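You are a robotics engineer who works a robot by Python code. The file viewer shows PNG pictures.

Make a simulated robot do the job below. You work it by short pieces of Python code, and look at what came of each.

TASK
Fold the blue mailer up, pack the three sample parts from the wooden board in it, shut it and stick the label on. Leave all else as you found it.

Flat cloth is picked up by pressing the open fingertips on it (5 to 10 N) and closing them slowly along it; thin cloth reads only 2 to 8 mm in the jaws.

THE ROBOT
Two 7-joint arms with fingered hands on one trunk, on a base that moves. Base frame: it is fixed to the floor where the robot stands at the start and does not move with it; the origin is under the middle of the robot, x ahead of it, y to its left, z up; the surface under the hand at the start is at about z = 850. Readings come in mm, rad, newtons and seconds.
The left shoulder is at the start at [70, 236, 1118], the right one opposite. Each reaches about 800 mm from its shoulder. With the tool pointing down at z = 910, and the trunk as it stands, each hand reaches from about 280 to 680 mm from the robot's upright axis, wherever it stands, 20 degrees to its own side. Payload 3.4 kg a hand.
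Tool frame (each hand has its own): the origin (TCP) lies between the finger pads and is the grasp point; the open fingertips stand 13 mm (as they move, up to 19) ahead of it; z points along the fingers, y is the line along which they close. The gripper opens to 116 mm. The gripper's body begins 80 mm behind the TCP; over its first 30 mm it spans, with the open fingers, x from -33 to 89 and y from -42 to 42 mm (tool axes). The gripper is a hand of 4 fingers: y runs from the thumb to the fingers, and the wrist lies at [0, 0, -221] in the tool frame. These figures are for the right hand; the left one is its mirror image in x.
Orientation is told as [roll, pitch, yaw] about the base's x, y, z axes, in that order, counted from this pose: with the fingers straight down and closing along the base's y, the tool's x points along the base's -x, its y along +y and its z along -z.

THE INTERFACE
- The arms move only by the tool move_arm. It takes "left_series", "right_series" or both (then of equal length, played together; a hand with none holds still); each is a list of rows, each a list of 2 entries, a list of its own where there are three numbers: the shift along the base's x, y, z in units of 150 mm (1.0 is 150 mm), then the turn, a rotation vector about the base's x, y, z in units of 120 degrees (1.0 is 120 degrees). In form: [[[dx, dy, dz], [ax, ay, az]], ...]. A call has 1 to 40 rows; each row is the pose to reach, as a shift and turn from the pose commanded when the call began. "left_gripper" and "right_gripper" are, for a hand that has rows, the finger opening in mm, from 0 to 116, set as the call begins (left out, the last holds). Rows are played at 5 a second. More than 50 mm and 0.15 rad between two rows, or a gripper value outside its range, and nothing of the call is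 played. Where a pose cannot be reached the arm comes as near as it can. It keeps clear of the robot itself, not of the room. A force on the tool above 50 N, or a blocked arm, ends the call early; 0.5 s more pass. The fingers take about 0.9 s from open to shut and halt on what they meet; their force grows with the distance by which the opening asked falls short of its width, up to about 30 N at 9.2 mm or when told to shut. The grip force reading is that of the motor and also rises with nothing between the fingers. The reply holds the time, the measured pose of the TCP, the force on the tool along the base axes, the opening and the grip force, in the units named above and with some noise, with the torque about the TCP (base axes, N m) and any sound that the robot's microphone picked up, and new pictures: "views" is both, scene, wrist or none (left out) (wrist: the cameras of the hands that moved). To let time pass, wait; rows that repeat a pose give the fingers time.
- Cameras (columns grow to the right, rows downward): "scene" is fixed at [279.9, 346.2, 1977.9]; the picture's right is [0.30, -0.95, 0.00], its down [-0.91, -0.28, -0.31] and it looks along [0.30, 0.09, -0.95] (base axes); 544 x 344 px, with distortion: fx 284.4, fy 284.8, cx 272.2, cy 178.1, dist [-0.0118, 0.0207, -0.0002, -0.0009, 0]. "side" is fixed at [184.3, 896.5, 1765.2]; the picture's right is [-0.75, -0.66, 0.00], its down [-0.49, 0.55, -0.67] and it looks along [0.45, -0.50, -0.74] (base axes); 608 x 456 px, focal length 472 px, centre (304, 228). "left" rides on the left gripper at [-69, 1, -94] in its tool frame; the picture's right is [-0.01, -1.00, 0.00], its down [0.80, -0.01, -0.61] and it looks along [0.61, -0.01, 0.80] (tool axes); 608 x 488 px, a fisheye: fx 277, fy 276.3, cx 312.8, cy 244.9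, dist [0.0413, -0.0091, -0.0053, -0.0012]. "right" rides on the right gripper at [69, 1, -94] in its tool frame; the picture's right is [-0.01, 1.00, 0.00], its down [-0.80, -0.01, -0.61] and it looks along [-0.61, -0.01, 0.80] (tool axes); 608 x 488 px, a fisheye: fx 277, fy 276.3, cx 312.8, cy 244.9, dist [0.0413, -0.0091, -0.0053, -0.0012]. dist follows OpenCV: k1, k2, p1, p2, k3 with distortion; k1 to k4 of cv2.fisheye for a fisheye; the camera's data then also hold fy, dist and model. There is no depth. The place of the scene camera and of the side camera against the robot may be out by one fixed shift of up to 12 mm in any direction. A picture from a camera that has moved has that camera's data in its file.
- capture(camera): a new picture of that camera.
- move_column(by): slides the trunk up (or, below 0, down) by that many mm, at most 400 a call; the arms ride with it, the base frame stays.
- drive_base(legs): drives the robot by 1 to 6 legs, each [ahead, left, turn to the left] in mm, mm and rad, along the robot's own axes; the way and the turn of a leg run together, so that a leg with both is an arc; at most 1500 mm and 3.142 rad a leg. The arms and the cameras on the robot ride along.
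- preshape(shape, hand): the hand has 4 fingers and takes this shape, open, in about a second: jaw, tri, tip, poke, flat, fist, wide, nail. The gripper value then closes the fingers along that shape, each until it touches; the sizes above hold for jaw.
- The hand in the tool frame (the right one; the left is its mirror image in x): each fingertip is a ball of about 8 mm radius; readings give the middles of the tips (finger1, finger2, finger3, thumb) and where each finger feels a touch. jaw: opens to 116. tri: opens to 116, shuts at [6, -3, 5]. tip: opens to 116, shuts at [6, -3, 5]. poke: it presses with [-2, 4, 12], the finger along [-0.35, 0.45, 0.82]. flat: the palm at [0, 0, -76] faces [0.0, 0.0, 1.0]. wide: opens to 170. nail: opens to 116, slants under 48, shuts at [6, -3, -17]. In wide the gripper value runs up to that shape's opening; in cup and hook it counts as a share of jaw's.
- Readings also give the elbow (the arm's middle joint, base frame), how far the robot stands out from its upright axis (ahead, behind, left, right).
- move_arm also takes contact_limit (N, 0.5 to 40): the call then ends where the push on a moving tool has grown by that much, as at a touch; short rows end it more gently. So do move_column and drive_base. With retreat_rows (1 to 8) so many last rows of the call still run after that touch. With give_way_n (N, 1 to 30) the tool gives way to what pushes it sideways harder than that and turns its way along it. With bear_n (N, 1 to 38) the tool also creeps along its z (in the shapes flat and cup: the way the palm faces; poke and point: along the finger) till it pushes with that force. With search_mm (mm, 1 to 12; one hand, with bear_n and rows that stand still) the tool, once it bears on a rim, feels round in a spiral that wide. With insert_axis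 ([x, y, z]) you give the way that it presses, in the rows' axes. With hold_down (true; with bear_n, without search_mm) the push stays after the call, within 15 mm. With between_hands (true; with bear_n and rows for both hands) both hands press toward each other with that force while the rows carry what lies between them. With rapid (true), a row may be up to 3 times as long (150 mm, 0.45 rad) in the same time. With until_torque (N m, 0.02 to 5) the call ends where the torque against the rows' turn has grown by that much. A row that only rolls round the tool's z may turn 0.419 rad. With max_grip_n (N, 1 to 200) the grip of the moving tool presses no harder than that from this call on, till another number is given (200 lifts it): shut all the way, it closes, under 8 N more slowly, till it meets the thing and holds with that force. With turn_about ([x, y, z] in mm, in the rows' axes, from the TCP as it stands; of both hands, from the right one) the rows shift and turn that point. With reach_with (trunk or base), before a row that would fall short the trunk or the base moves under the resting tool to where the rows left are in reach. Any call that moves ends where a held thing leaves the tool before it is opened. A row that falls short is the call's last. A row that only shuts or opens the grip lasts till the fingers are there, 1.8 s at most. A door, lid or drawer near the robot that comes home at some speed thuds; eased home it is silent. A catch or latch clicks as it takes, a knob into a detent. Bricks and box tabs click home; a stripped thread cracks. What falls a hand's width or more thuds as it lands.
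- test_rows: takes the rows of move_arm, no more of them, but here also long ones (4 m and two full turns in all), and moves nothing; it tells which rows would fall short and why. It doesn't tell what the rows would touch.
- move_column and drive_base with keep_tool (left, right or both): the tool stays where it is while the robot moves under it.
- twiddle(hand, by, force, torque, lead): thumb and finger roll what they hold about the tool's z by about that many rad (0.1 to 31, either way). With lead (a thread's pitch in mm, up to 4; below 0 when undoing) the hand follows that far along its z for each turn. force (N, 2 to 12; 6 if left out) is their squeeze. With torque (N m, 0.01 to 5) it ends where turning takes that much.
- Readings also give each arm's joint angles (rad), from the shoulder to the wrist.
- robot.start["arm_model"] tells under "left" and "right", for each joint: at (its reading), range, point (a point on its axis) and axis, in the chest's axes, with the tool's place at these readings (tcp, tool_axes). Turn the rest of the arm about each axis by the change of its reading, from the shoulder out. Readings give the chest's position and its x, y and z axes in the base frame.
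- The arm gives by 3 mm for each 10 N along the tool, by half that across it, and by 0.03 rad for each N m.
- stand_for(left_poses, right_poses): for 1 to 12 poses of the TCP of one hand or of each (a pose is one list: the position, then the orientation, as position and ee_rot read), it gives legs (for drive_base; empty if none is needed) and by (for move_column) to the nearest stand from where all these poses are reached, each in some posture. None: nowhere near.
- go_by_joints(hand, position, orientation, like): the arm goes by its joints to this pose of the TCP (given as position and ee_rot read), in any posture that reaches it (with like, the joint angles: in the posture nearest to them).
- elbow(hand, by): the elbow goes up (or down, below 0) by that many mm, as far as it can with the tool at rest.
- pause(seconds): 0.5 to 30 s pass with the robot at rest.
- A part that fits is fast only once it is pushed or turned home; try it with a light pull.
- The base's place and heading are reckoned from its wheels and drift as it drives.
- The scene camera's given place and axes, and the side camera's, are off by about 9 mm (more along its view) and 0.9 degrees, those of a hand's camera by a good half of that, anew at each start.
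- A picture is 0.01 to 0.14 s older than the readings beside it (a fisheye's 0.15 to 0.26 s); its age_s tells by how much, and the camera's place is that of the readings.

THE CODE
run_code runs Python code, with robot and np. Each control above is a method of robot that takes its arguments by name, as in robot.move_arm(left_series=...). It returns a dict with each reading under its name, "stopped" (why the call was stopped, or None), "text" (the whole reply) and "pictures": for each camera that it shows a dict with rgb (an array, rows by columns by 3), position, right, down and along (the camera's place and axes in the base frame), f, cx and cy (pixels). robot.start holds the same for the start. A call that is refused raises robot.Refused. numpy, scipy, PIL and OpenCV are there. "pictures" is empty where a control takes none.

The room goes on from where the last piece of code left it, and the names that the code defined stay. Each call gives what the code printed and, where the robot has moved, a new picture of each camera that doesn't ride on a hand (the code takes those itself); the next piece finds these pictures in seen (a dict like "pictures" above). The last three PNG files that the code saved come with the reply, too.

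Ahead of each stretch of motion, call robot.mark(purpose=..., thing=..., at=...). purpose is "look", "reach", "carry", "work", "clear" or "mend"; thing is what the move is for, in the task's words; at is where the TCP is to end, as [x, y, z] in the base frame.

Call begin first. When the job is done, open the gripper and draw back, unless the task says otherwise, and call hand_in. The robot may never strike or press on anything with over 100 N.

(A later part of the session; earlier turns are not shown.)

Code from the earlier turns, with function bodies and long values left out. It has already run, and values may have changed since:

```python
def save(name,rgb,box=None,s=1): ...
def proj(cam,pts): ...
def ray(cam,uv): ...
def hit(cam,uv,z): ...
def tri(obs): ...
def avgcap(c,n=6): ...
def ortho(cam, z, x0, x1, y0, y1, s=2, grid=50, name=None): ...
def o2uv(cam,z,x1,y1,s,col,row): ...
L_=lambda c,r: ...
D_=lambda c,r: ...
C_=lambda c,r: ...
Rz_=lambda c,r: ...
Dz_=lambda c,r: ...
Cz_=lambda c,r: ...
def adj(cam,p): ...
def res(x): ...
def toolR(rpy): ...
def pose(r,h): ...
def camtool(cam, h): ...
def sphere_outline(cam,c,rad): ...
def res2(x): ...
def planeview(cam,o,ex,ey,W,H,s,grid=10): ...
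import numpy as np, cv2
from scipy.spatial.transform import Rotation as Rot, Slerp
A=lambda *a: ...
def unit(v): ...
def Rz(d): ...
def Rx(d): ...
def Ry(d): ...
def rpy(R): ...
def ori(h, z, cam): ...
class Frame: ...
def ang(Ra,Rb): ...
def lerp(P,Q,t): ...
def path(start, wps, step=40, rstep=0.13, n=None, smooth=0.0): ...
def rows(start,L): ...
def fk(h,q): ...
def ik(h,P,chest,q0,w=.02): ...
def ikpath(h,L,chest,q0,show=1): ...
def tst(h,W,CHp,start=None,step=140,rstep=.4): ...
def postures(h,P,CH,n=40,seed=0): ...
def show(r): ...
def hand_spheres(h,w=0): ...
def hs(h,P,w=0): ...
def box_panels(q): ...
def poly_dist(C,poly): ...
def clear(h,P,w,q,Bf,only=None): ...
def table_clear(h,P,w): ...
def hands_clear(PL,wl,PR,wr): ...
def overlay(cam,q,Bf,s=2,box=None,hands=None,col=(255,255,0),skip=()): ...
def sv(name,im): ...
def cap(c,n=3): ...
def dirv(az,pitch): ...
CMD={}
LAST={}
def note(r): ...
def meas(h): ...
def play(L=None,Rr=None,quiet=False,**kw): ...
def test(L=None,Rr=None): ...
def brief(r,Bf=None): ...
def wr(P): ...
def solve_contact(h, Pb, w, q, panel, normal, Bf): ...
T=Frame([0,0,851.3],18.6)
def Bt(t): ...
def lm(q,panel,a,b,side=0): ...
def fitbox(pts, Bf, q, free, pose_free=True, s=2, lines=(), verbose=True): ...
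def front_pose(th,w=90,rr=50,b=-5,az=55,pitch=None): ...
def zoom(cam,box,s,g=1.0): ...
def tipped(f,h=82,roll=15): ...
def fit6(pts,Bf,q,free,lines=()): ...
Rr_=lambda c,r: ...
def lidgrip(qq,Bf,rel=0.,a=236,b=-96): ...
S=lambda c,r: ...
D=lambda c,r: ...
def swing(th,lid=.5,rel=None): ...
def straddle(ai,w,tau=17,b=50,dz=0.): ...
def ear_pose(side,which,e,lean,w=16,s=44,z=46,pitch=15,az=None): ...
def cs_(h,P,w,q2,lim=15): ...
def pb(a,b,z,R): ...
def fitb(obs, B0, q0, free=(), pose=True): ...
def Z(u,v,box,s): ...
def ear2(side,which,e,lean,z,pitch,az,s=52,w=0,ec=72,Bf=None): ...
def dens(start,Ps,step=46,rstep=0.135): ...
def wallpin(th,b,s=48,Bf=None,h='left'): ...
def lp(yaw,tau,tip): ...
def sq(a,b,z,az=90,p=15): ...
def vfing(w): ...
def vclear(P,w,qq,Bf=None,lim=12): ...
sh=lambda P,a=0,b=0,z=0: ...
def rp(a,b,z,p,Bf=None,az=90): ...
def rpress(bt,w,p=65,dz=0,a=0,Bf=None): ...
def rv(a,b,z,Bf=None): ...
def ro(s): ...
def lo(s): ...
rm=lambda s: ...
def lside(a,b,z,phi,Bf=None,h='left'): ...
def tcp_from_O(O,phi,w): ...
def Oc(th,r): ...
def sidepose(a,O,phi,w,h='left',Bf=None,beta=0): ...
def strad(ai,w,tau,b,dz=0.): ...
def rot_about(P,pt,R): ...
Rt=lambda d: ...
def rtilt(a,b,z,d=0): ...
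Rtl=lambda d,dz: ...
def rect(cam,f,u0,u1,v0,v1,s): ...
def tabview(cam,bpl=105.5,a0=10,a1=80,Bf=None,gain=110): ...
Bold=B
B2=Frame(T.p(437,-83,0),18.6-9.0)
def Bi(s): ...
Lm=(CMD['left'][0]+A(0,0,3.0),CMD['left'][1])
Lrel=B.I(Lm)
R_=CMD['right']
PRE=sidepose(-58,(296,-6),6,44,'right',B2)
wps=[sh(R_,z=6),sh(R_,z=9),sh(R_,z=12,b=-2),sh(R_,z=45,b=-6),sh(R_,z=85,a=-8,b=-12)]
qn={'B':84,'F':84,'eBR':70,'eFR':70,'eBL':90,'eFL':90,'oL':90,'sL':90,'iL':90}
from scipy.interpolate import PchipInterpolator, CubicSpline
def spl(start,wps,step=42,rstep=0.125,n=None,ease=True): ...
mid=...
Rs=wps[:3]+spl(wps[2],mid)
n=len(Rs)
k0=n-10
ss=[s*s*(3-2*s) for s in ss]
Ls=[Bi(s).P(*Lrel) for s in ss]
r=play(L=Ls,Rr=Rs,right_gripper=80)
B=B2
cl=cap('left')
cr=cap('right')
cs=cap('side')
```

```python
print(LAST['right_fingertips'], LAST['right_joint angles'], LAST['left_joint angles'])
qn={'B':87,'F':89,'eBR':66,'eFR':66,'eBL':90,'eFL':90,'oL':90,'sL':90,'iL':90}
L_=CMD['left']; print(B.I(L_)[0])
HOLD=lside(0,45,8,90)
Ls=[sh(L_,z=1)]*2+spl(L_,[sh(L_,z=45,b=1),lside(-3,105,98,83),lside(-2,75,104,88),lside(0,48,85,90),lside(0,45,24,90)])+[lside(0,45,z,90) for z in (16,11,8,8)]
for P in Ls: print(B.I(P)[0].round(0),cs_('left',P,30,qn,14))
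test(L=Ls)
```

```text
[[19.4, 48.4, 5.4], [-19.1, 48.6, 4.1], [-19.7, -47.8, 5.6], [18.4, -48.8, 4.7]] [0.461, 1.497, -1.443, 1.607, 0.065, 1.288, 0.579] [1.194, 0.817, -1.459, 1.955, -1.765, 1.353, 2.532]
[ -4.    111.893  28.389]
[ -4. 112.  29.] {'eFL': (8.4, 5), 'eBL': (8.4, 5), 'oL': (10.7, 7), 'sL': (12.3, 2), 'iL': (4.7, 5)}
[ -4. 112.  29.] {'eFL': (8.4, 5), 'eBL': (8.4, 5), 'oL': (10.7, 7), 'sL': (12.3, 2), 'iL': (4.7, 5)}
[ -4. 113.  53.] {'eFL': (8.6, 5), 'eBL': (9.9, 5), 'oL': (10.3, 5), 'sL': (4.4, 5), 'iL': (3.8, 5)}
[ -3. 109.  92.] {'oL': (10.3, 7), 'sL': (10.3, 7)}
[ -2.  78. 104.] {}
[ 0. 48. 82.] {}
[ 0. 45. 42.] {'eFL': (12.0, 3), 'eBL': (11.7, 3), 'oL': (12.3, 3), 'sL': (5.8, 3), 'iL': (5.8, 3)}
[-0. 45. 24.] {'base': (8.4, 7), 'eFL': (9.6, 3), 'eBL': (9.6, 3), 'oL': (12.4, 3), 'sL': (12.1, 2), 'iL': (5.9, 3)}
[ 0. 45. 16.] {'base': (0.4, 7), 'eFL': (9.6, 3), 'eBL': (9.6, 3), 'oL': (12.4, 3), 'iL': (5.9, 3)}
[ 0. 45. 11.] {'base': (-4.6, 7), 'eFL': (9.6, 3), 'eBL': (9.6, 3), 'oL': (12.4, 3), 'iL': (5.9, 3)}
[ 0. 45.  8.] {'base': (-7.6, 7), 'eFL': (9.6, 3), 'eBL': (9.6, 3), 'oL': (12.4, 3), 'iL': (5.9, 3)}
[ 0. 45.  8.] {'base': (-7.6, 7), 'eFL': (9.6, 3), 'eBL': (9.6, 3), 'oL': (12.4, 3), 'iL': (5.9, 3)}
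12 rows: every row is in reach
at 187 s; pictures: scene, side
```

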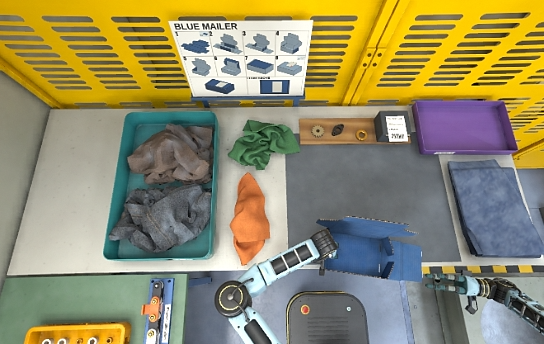

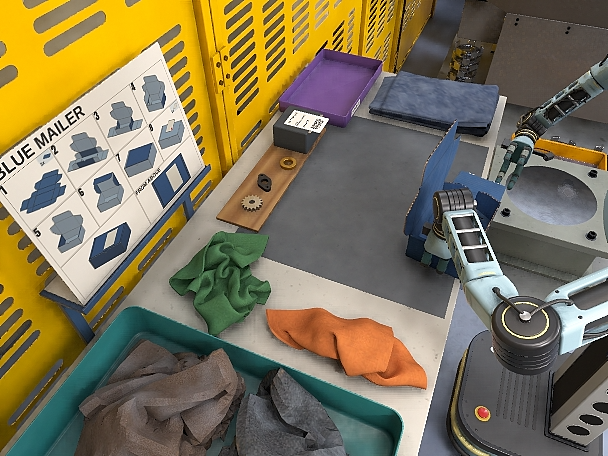

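```python
Ls=[sh(L_,z=1)]*2+spl(L_,[sh(L_,z=45,b=0),lside(-3,107,100,84),lside(-2,72,108,89),lside(0,40,88,90),lside(0,38,26,90)],step=34)+[lside(0,38,z,90) for z in (17,12,9,9)]
robot.mark(purpose='reach',thing='floor of the blue mailer (to hold it down)',at=lside(0,38,16,90)[0].round(0).tolist())
r=play(L=Ls,left_gripper=32)
cl=cap('left',8); cr=cap('right')
sv('l.png',overlay(cl,qn,B,2)); sv('r.png',overlay(cr,qn,B,2)); sv('z2.png',tabview(cl,a0=-70,a1=10))
```

```text
t 190.7 stopped: None ['left_touch: [[-18.7, 25.8, 13.6], -, [17.4, -25.3, 13.7], [-19.1, -26.5, 13.6]]', "left joints allow a turn about the tool's z of: [5.76, -0.524]", 'stops so far: 1, the hardest at 54 N']
  left box pos [ 0.2 37.1 15.6] err [ 0.2 -0.9  6.6] 0.002 F [-0.3  1.9 18.7] T [0.23 0.2  0.  ] w 32.8 g 0.0
  right box pos [ -58.  -299.7   26.2] err [-0.  -1.9  1.8] 0.004 F [ 0.2 -0.4  0.6] T [-0.01  0.05  0.01] w 78.1 g 0.1
at 191 s; pictures: scene, side, l.png, r.png, z2.png
```

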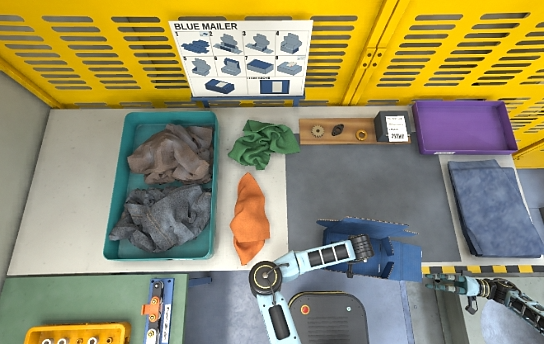

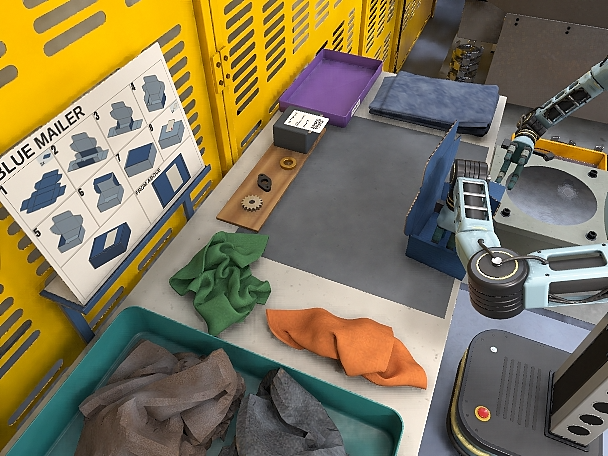

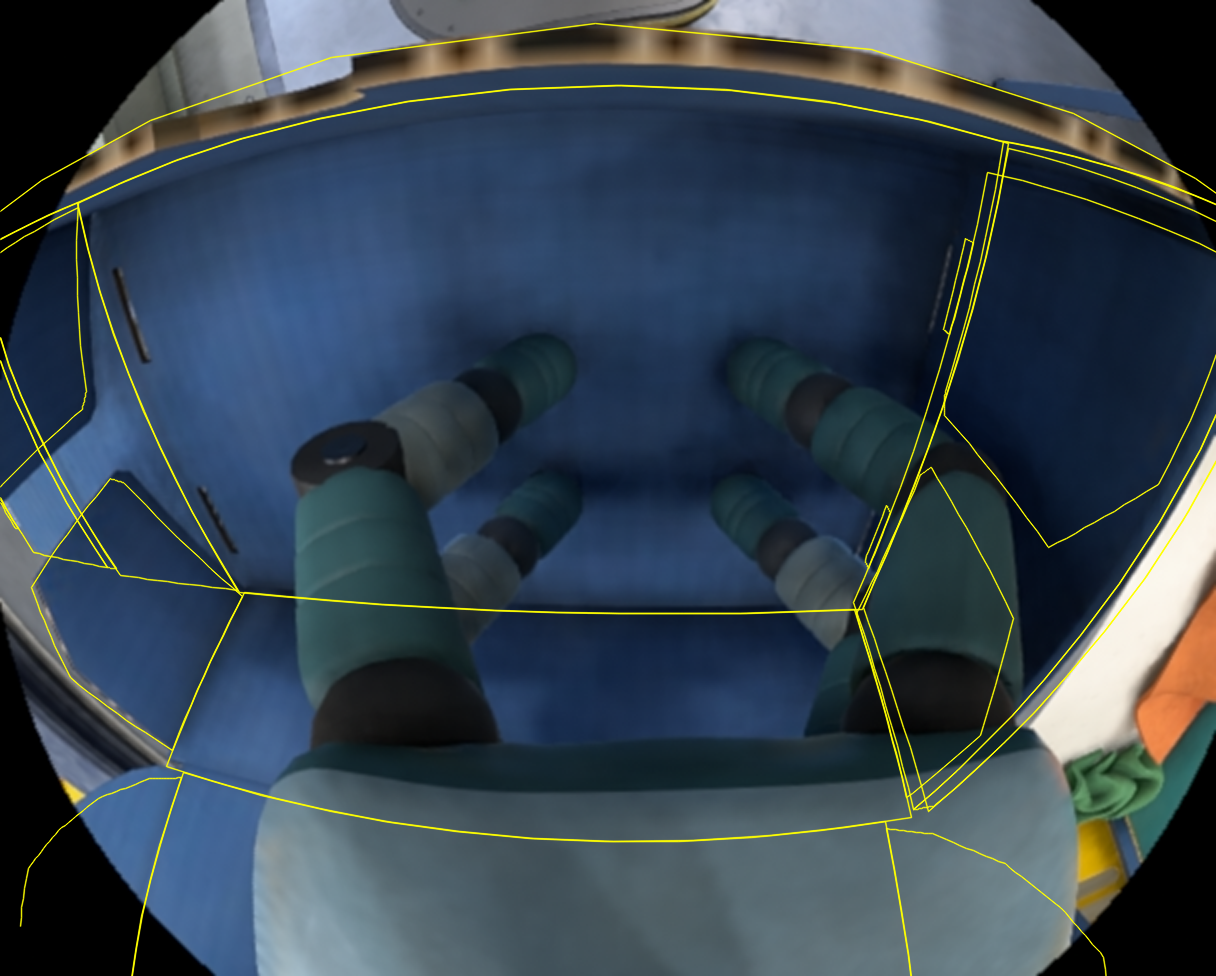

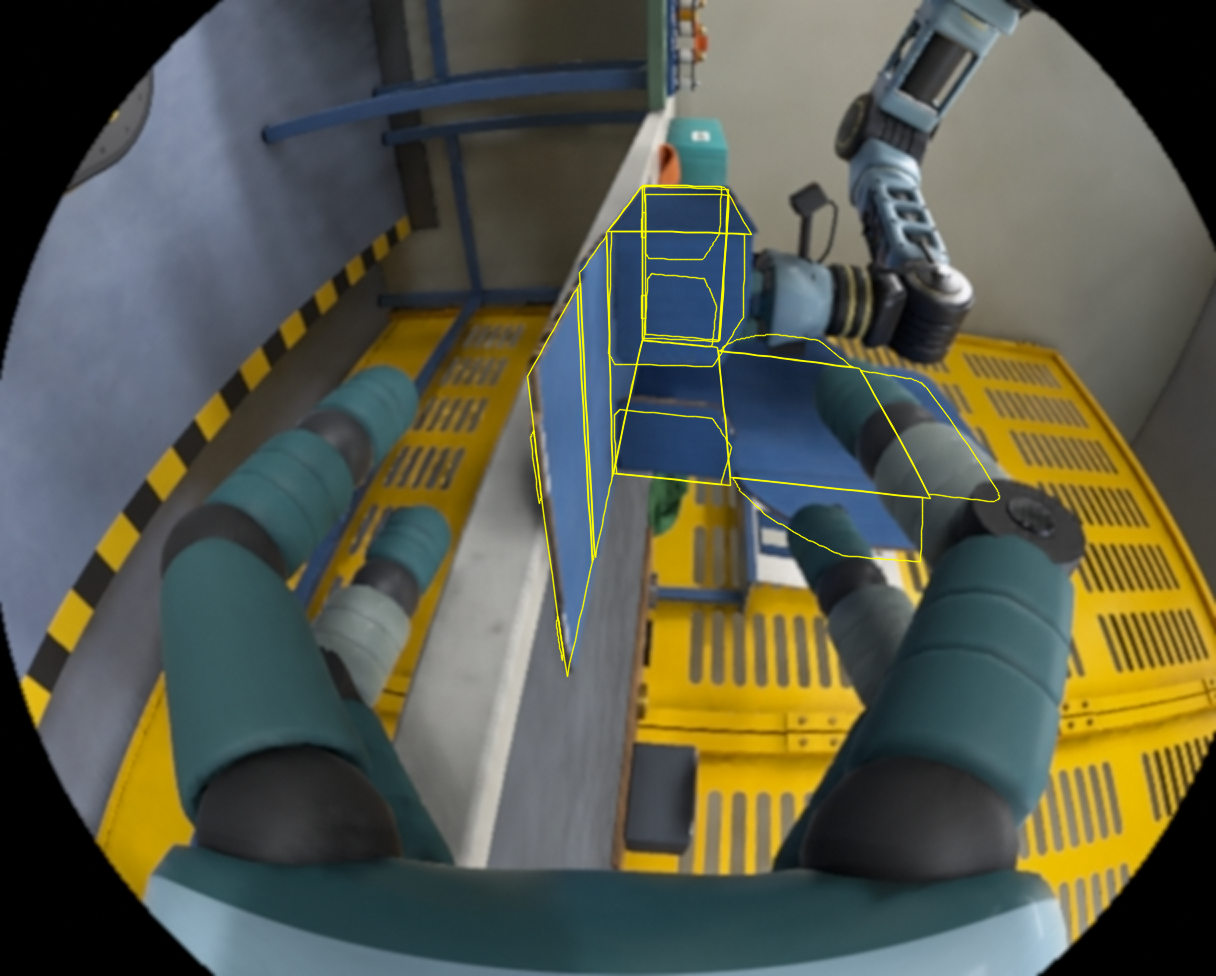

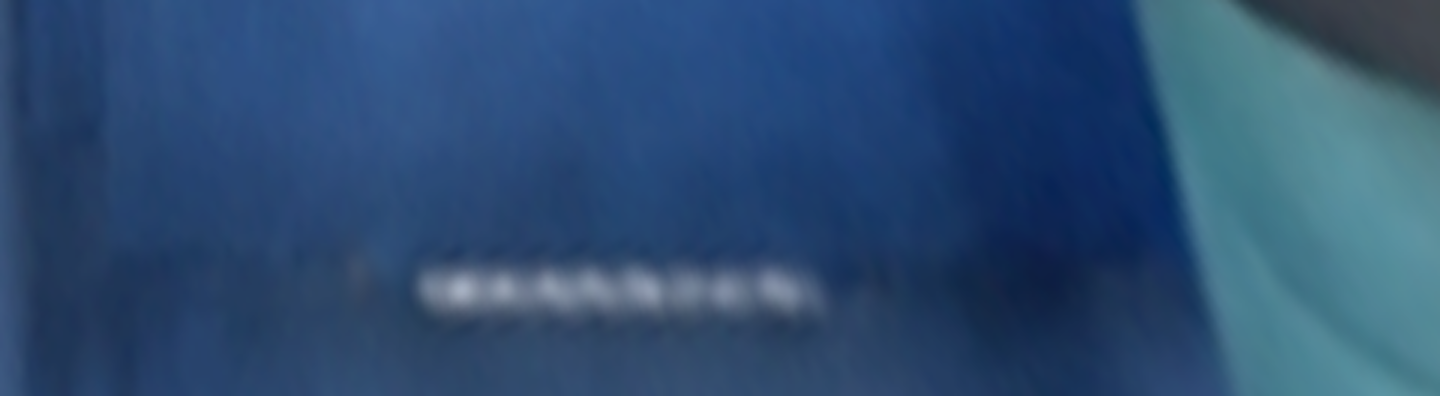

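```python
for uv in [(117,270),(148,362),(201,487),(235,551),(950,245),(931,331),(874,510),(857,558)]:
    print(B.inv(hit(cl,(uv[0]/2,uv[1]/2),851.3+2.6)).round(1))
def topview(cam,a0,a1,b0,b1,z=2.6,s=5,gain=130,Bf=None):
    Bf=Bf or B
    im=rect(cam,lambda u,v:Bf.p(-v,-u,z),-b1,-b0,-a1,-a0,s)
    return np.clip((np.clip(im,0,None)/gain)**0.8*255,0,255).astype(np.uint8)
i1=topview(cl,-65,-15,90,120); i2=topview(cl,-65,-15,-120,-90)
sv('z1.png',cv2.resize(np.hstack([i1,i2]),None,fx=3,fy=3,interpolation=cv2.INTER_CUBIC))
app=[sidepose(-56,(b,-11),6,44,'right') for b in (270,240,222)]
lift=[]
for th,a,ph in [(4,-55,6),(12,-52,6),(22,-44,6),(33,-32,6),(45,-20,6),(57,-10,6),(69,-3,6),(80,0,6),(88,0,8),(92,0,10)]:
    lift.append((th,sidepose(a,Oc(th,108),ph,44,'right')))
for P in app: print(B.I(P)[0].round(0),cs_('right',P,44,qn,14),table_clear('right',P,44))
for th,P in lift:
    qq_=dict(qn,oR=th,eFR=max(66,min(90,th)),eBR=max(66,min(90,th)))
    print(th,B.I(P)[0].round(0),cs_('right',P,44,qq_,14),np.round(table_clear('right',P,44)[0]),np.round(hands_clear(CMD['left'],32,P,44)[0] if isinstance(hands_clear(CMD['left'],32,P,44),tuple) else hands_clear(CMD['left'],32,P,44)))
test(Rr=dens(CMD['right'],app+[P for _,P in lift]))
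```

```text
[ -50.6 -101.     2.6]
[ -22.6 -100.7    2.6]
[  21.8 -101.3    2.6]
[  49.8 -101.1    2.6]
[-47.4 102.6   2.6]
[-26.5 103.1   2.6]
[ 27.9 103.    2.6]
[ 47.1 103.4   2.6]
[ -56. -272.   19.] {'iR': (4.6, 7)} (np.float64(19.8), 7)
[ -56. -242.   19.] {'iR': (0.0, 5)} (np.float64(15.1), 7)
[ -56. -224.   19.] {'iR': (0.0, 5)} (np.float64(12.3), 7)
4 [ -55. -224.   30.] {'iR': (-1.7, 5)} 11.0 192.0
12 [ -52. -223.   45.] {'iR': (-0.0, 7)} 12.0 192.0
22 [ -44. -219.   63.] {'iR': (0.0, 7)} 12.0 192.0
33 [ -32. -211.   83.] {'iR': (0.0, 7)} 27.0 184.0
45 [ -20. -198.  101.] {'iR': (0.0, 7)} 46.0 174.0
57 [ -10. -182.  117.] {'iR': (0.0, 7)} 61.0 161.0
69 [  -3. -163.  129.] {'iR': (0.0, 7)} 73.0 143.0
80 [  -0. -143.  136.] {'iR': (0.0, 7)} 80.0 123.0
88 [  -0. -127.  139.] {'iR': (0.0, 7)} 85.0 106.0
92 [   0. -119.  140.] {'iR': (0.0, 7)} 87.0 97.0
13 rows: every row is in reach
at 191 s; pictures: scene, side, z1.png
```

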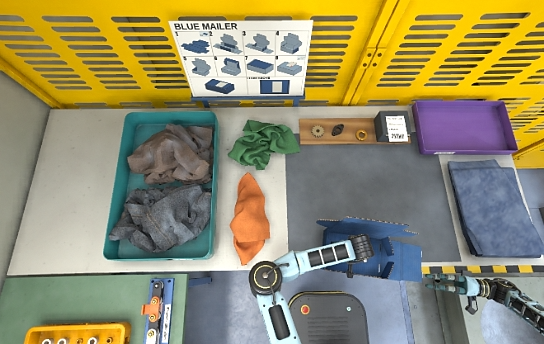

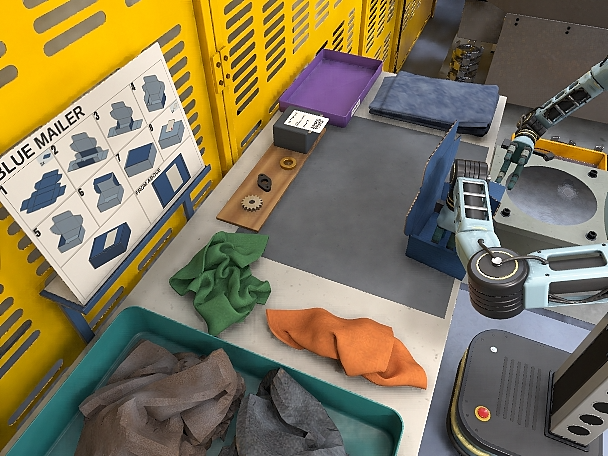

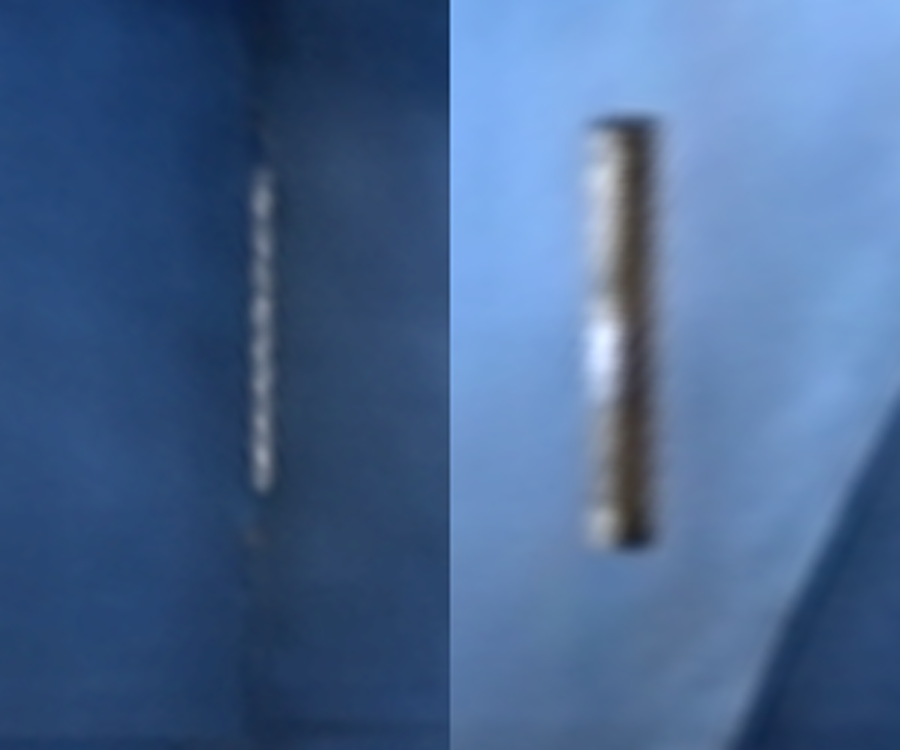

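```python
app=[sidepose(-56,(b,-13),6,44,'right') for b in (272,243,224)]
lift=[sidepose(a,Oc(th,108),ph,44,'right') for th,a,ph in [(3,-55,6),(11,-52,6),(21,-45,6),(32,-33,6),(44,-21,6),(56,-10,5),(68,-3,4),(79,0,3),(87,0,3),(92,0,3),(95,0,4),(95,0,4)]]
Rs=app+lift
robot.mark(purpose='work',thing='right outer side wall of the blue mailer',at=Rs[-1][0].round(0).tolist())
r=play(Rr=Rs,right_gripper=44,max_grip_n=200)
qn.update(oR=90,eFR=90,eBR=90,sR=15)
cl=cap('left'); cr=cap('right'); cs=cap('side')
sv('l.png',cv2.resize(cl['rgb'],None,fx=2,fy=2,interpolation=cv2.INTER_CUBIC)); sv('r.png',overlay(cr,qn,B,2)); sv('s.png',zoom(cs,(370,100,530,300),5))
```

```text
t 193.4 stopped: stopped in row 12 (right hand): the held thing left the tool; the commanded pose is now the measured one ['left_touch: [[-17.6, 26.3, 15.7], -, [19.2, -26.6, 14.0], [-19.4, -26.9, 13.7]]', "right joints allow a turn about the tool's z of: [2.094, -4.014]", 'stops so far: 1, the hardest at 54 N', 'stopped in row 12 (right hand): the held thing left the tool; the commanded pose is now the measured one']
  left box pos [ 0.5 37.6 17.2] err [ 0.5 -0.4  8.2] 0.002 F [-0.2  0.4  4.1] T [-0.02  0.04 -0.04] w 29.6 g 0.1
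  right box pos [  -5.9 -167.6  130.6] err [0. 0. 0.] 0.0 F [ 0.2  0.1 -0.1] T [-0.   -0.01  0.  ] w 42.7 g 0.0
at 193 s; pictures: scene, side, l.png, r.png, s.png
```

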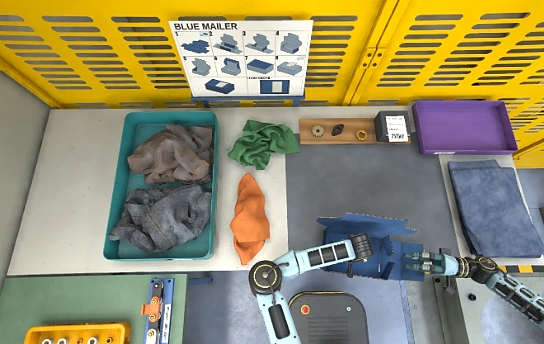

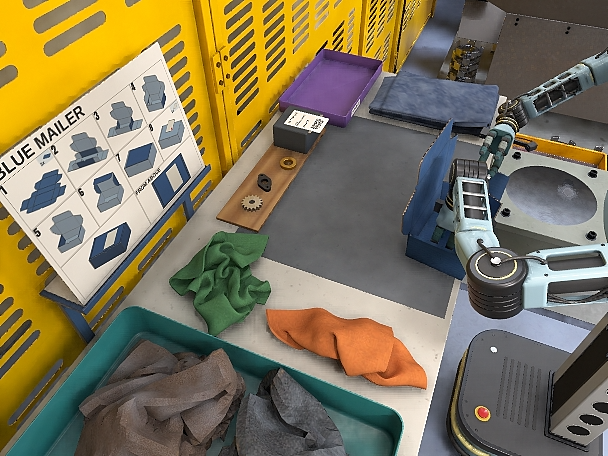

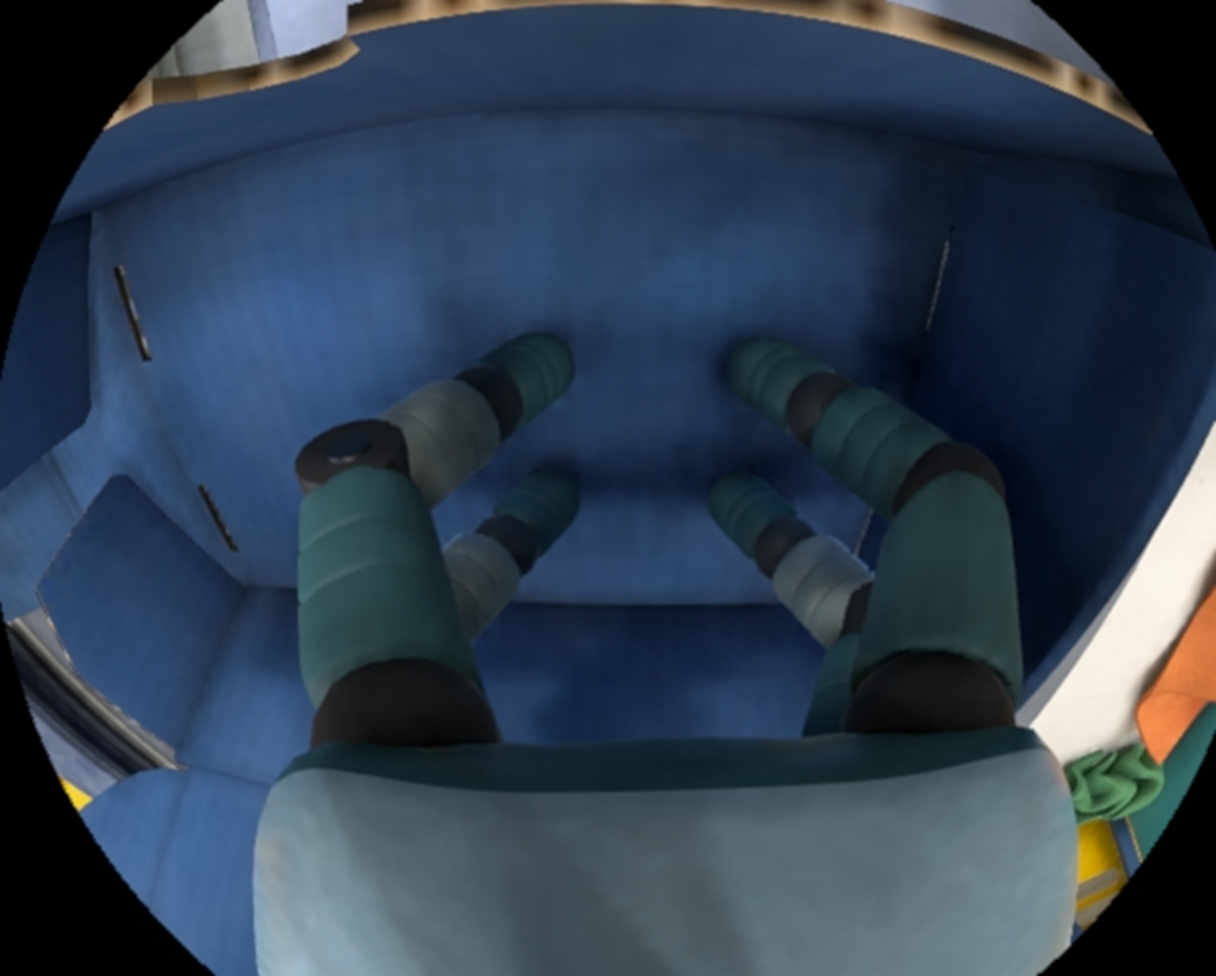

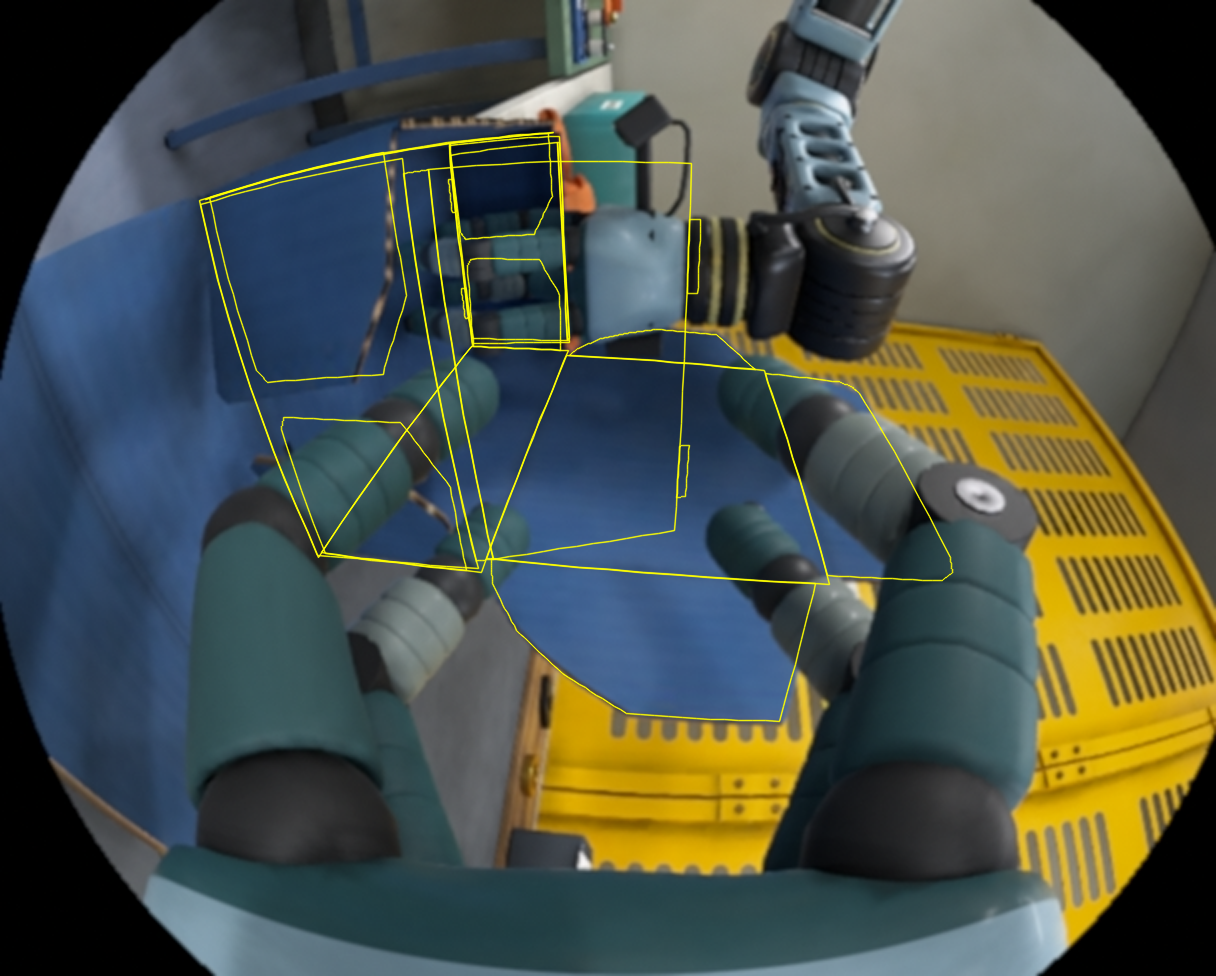

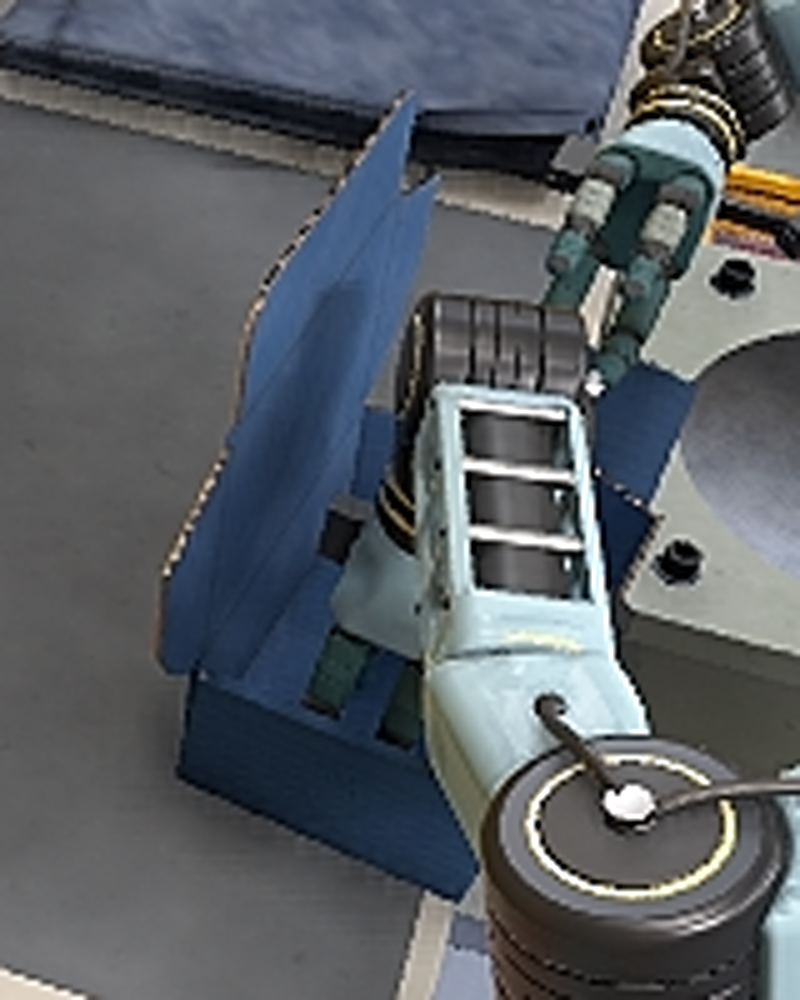

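```python
CMD['left']=meas('left')
cl=cap('left',6); cr=cap('right',6); cs=cap('side',6); csn=cap('scene',6)
sv('l.png',zoom(cl,(0,60,200,460),3,0.7)); sv('r.png',zoom(cr,(0,30,330,470),3,0.7)); sv('s.png',zoom(csn,(310,200,450,300),8,0.8))
```

```text
at 193 s; pictures: l.png, r.png, s.png
```

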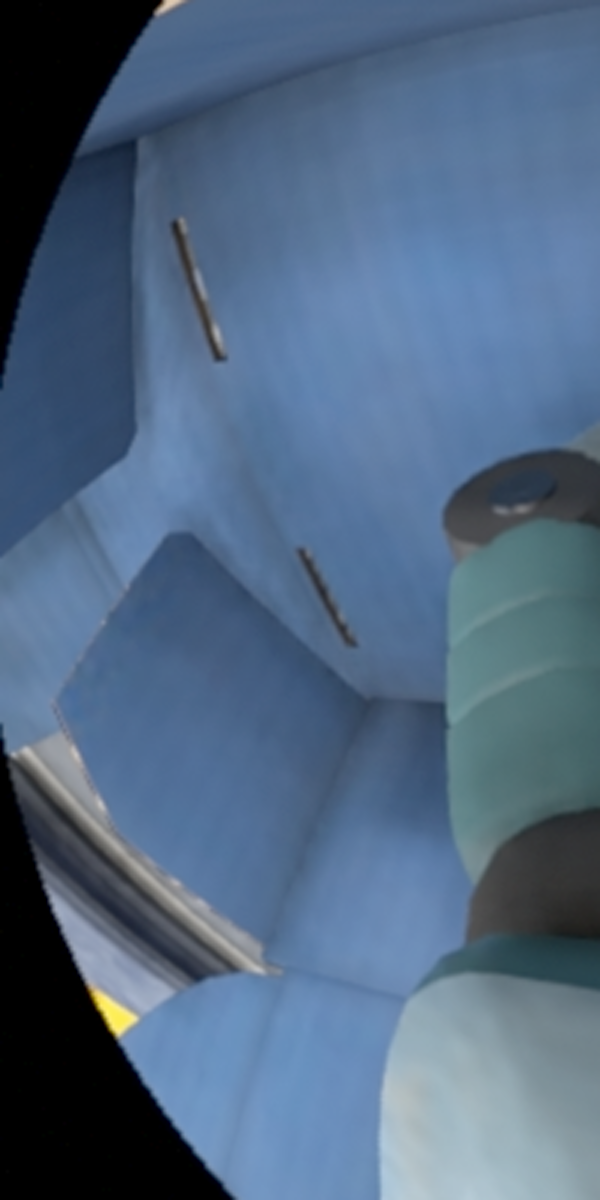

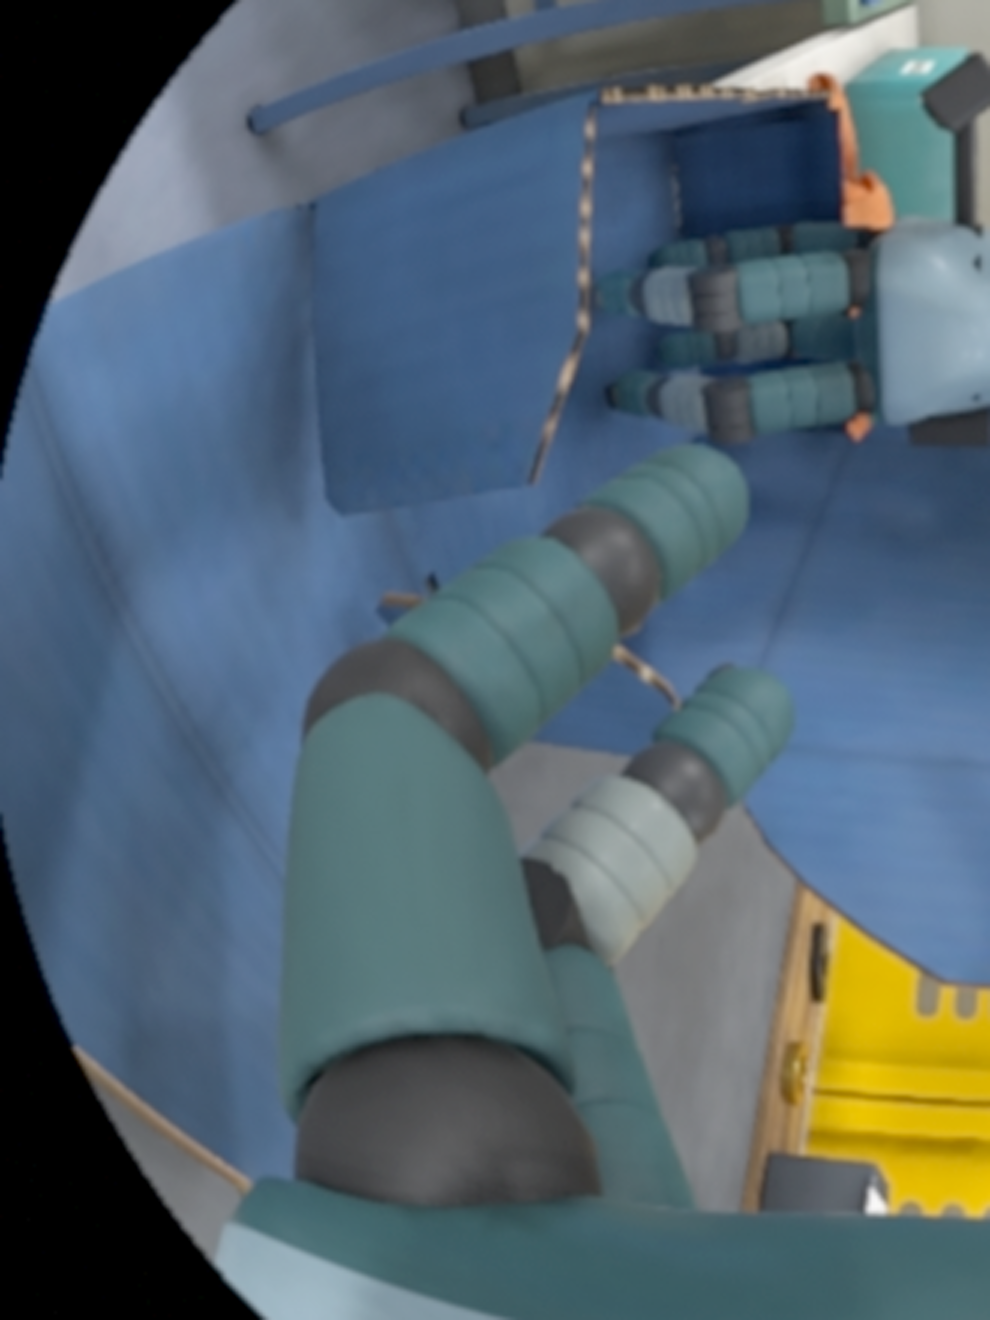

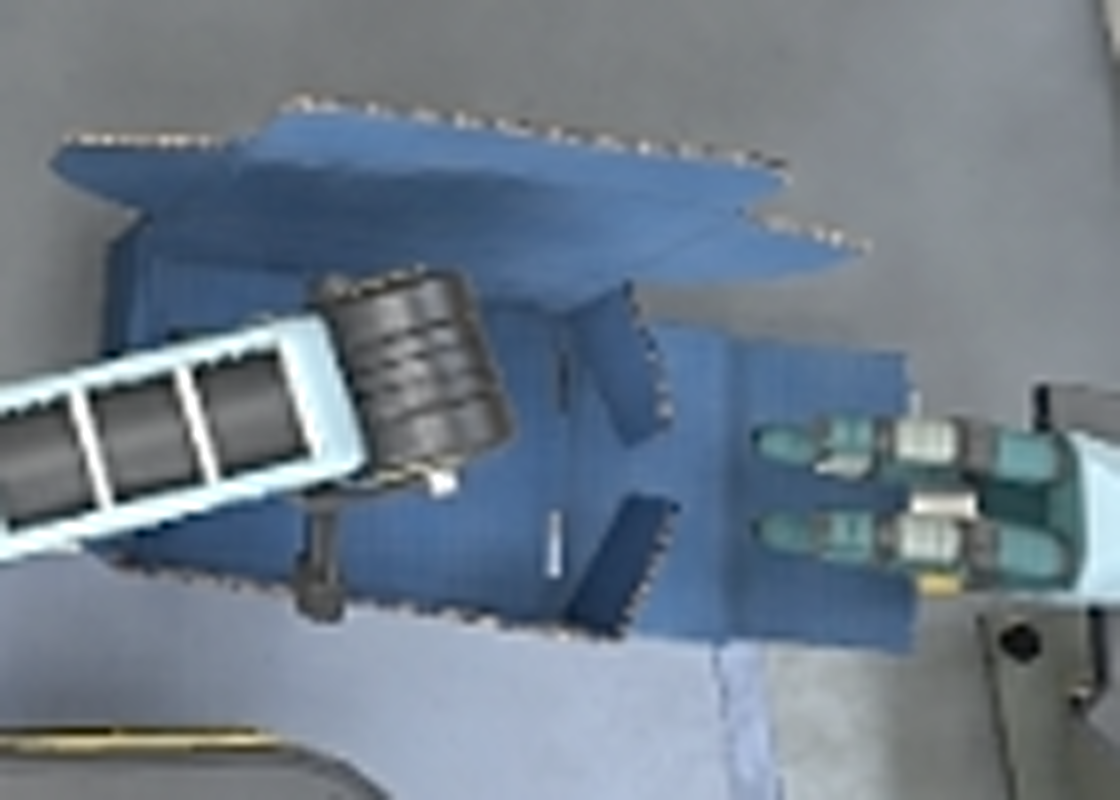

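```python
bp=box_panels({})
for k,v in bp.items(): print(k,np.round(v,1).tolist())
```

```text
base [[-73.2, -113.5, 1.3], [73.2, -113.5, 1.3], [73.2, 113.5, 1.3], [-73.2, 113.5, 1.3]]
F [[-73.2, -110.7, 1.3], [-73.2, 110.7, 1.3], [-143.0, 110.7, 1.3], [-143.0, -110.7, 1.3]]
B [[73.2, -110.7, 1.3], [146.0, -110.7, 1.3], [146.0, 110.7, 1.3], [73.2, 110.7, 1.3]]
lid [[146.0, -102.5, 1.3], [285.2, -102.5, 1.3], [285.2, 102.5, 1.3], [146.0, 102.5, 1.3]]
tuck [[285.2, -97.5, 1.3], [340.0, -97.5, 1.3], [348.0, -92.0, 1.3], [351.0, -82.0, 1.3], [351.0, 82.0, 1.3], [348.0, 92.0, 1.3], [340.0, 97.5, 1.3], [285.2, 97.5, 1.3]]
eFL [[-75.0, 110.7, 1.3], [-75.0, 172.0, 1.3], [-78.0, 177.0, 1.3], [-126.0, 177.0, 1.3], [-140.0, 152.0, 1.3], [-140.0, 110.7, 1.3]]
eBL [[75.0, 110.7, 1.3], [75.0, 172.0, 1.3], [78.0, 177.0, 1.3], [126.0, 177.0, 1.3], [140.0, 152.0, 1.3], [140.0, 110.7, 1.3]]
oL [[-72.0, 113.5, 1.3], [72.0, 113.5, 1.3], [72.0, 186.8, 1.3], [-72.0, 186.8, 1.3]]
sL [[-68.0, 186.8, 1.3], [68.0, 186.8, 1.3], [68.0, 193.3, 1.3], [-68.0, 193.3, 1.3]]
iL [[-68.0, 193.3, 1.3], [68.0, 193.3, 1.3], [65.5, 263.5, 1.3], [-65.5, 263.5, 1.3]]
taL [[-27.0, 263.5, 1.3], [-49.4, 263.5, 1.3], [-49.4, 266.8, 1.3], [-27.0, 266.8, 1.3]]
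tbL [[27.0, 263.5, 1.3], [49.4, 263.5, 1.3], [49.4, 266.8, 1.3], [27.0, 266.8, 1.3]]
dL [[148.0, 102.5, 1.3], [152.0, 116.0, 1.3], [166.0, 137.0, 1.3], [185.0, 153.0, 1.3], [207.0, 166.0, 1.3], [256.0, 166.0, 1.3], [279.0, 102.5, 1.3]]
eFR [[-75.0, -110.7, 1.3], [-75.0, -172.0, 1.3], [-78.0, -177.0, 1.3], [-126.0, -177.0, 1.3], [-140.0, -152.0, 1.3], [-140.0, -110.7, 1.3]]
eBR [[75.0, -110.7, 1.3], [75.0, -172.0, 1.3], [78.0, -177.0, 1.3], [126.0, -177.0, 1.3], [140.0, -152.0, 1.3], [140.0, -110.7, 1.3]]
oR [[-72.0, -113.5, 1.3], [72.0, -113.5, 1.3], [72.0, -186.8, 1.3], [-72.0, -186.8, 1.3]]
sR [[-68.0, -186.8, 1.3], [68.0, -186.8, 1.3], [68.0, -193.3, 1.3], [-68.0, -193.3, 1.3]]
iR [[-68.0, -193.3, 1.3], [68.0, -193.3, 1.3], [65.5, -263.5, 1.3], [-65.5, -263.5, 1.3]]
taR [[-27.0, -263.5, 1.3], [-49.4, -263.5, 1.3], [-49.4, -266.8, 1.3], [-27.0, -266.8, 1.3]]
tbR [[27.0, -263.5, 1.3], [49.4, -263.5, 1.3], [49.4, -266.8, 1.3], [27.0, -266.8, 1.3]]
dR [[148.0, -102.5, 1.3], [152.0, -116.0, 1.3], [166.0, -137.0, 1.3], [185.0, -153.0, 1.3], [207.0, -166.0, 1.3], [256.0, -166.0, 1.3], [279.0, -102.5, 1.3]]
at 193 s; pictures: none, as the robot has not moved
```

```python
from scipy.optimize import least_squares
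def fitv(obs,B0,q0,free,pose=True,camoff=()):
    def unpack(x):
        Bf=Frame(B0.p(x[0],x[1],0),B0.deg+x[2]) if pose else B0
        q_=dict(q0); 
        for i,k in enumerate(free): q_[k]=x[3+i]
        return Bf,q_
    def res(x):
        Bf,q_=unpack(x); bp=box_panels(q_); out=[]
        offs={id(c):x[3+len(free)+3*j:6+len(free)+3*j] for j,c in enumerate(camoff)}
        for cam,pan,i,uv,wt in obs:
            p=Bf.p(*bp[pan][i])+offs.get(id(cam),0)
            out+=list((np.array(proj(cam,p[None])).ravel()-uv)*wt)
        out+=list(x[:3]*(0.02 if pose else 10))+list(x[3+len(free):]*0.25)+[(x[3+i]-q0.get(k,0))*0.01 for i,k in enumerate(free)]
        return out
    s=least_squares(res,np.r_[0,0,0,[q0.get(k,0) for k in free],np.zeros(3*len(camoff))],loss='soft_l1')
    Bf,q_=unpack(s.x); e=np.array(res(s.x))[:2*len(obs)].reshape(-1,2)
    print('dpose',s.x[:3].round(1),{k:round(q_[k],1) for k in free},'off',s.x[3+len(free):].round(1),'err',np.linalg.norm(e,axis=1).round(1))
    return Bf,q_
zl=lambda u,v:A(u/3,60+v/3,0)[:2]; zr=lambda u,v:A(u/3,30+v/3,0)[:2]; zs=lambda u,v:A(310+u/8,200+v/8,0)[:2]
obs=[(cl,'eFR',0,zl(135,140),1),(cl,'eFR',1,zl(136,432),1),(cl,'eFR',2,zl(128,457),1),(cl,'eBR',1,zl(191,533),1),(cl,'eBR',2,zl(168,535),1),(cl,'eBR',3,zl(56,700),1),(cl,'eBR',4,zl(110,828),1),(cl,'eBR',0,zl(368,697),1),(cl,'B',1,zl(268,970),1),
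(cr,'eFR',0,zr(314,203),1),(cr,'eFR',1,zr(328,500),1),(cr,'eFR',2,zr(342,516),1),(cr,'eFR',3,zr(534,482),1),(cr,'eFR',4,zr(583,325),1),(cr,'F',3,zr(598,92),1),(cr,'F',2,zr(830,97),1),
(cr,'dR',5,A(781/2,720/2,0)[:2],1),(cr,'dR',4,A(628/2,713/2,0)[:2],1),
(csn,'iR',2,zs(905,355),1),(csn,'iR',3,zs(910,652),1),(csn,'oR',3,zs(722,643),1),(csn,'oR',2,zs(722,330),1),(csn,'F',3,zs(622,637),1),(csn,'eFR',3,zs(678,505),1),(csn,'eBR',3,zs(668,428),1),(csn,'dR',5,zs(868,245),1),(csn,'dL',5,zs(68,138),1)]
q0=dict(qn,oR=2,sR=20,eFR=66,eBR=66,F=84,B=84,lid=0)
Bf,qf=fitv(obs,B,q0,['oR','sR','eFR','eBR','F','B'],camoff=(cl,cr,csn))
sv('r.png',overlay(cr,qf,Bf,2)); sv('s.png',overlay(cs,qf,Bf,5,box=(370,100,530,300)))
```

```text
dpose [ 1.9 -0.8 -0.4] {'oR': np.float64(-0.7), 'sR': np.float64(29.5), 'eFR': np.float64(68.2), 'eBR': np.float64(63.4), 'F': np.float64(83.9), 'B': np.float64(87.4)} off [ 3.8  0.8 -1.7 -1.3 -0.4  1.  -1.6 -0.4  0.1] err [1.5 1.8 1.1 5.7 3.2 0.8 1.5 5.5 5.5 0.1 3.6 1.8 1.3 0.6 4.5 0.5 1.2 0.6 0.3 0.2 0.3 0.4 0.5 1.5 1.1 1.2 0.1]
at 193 s; pictures: r.png, s.png
```

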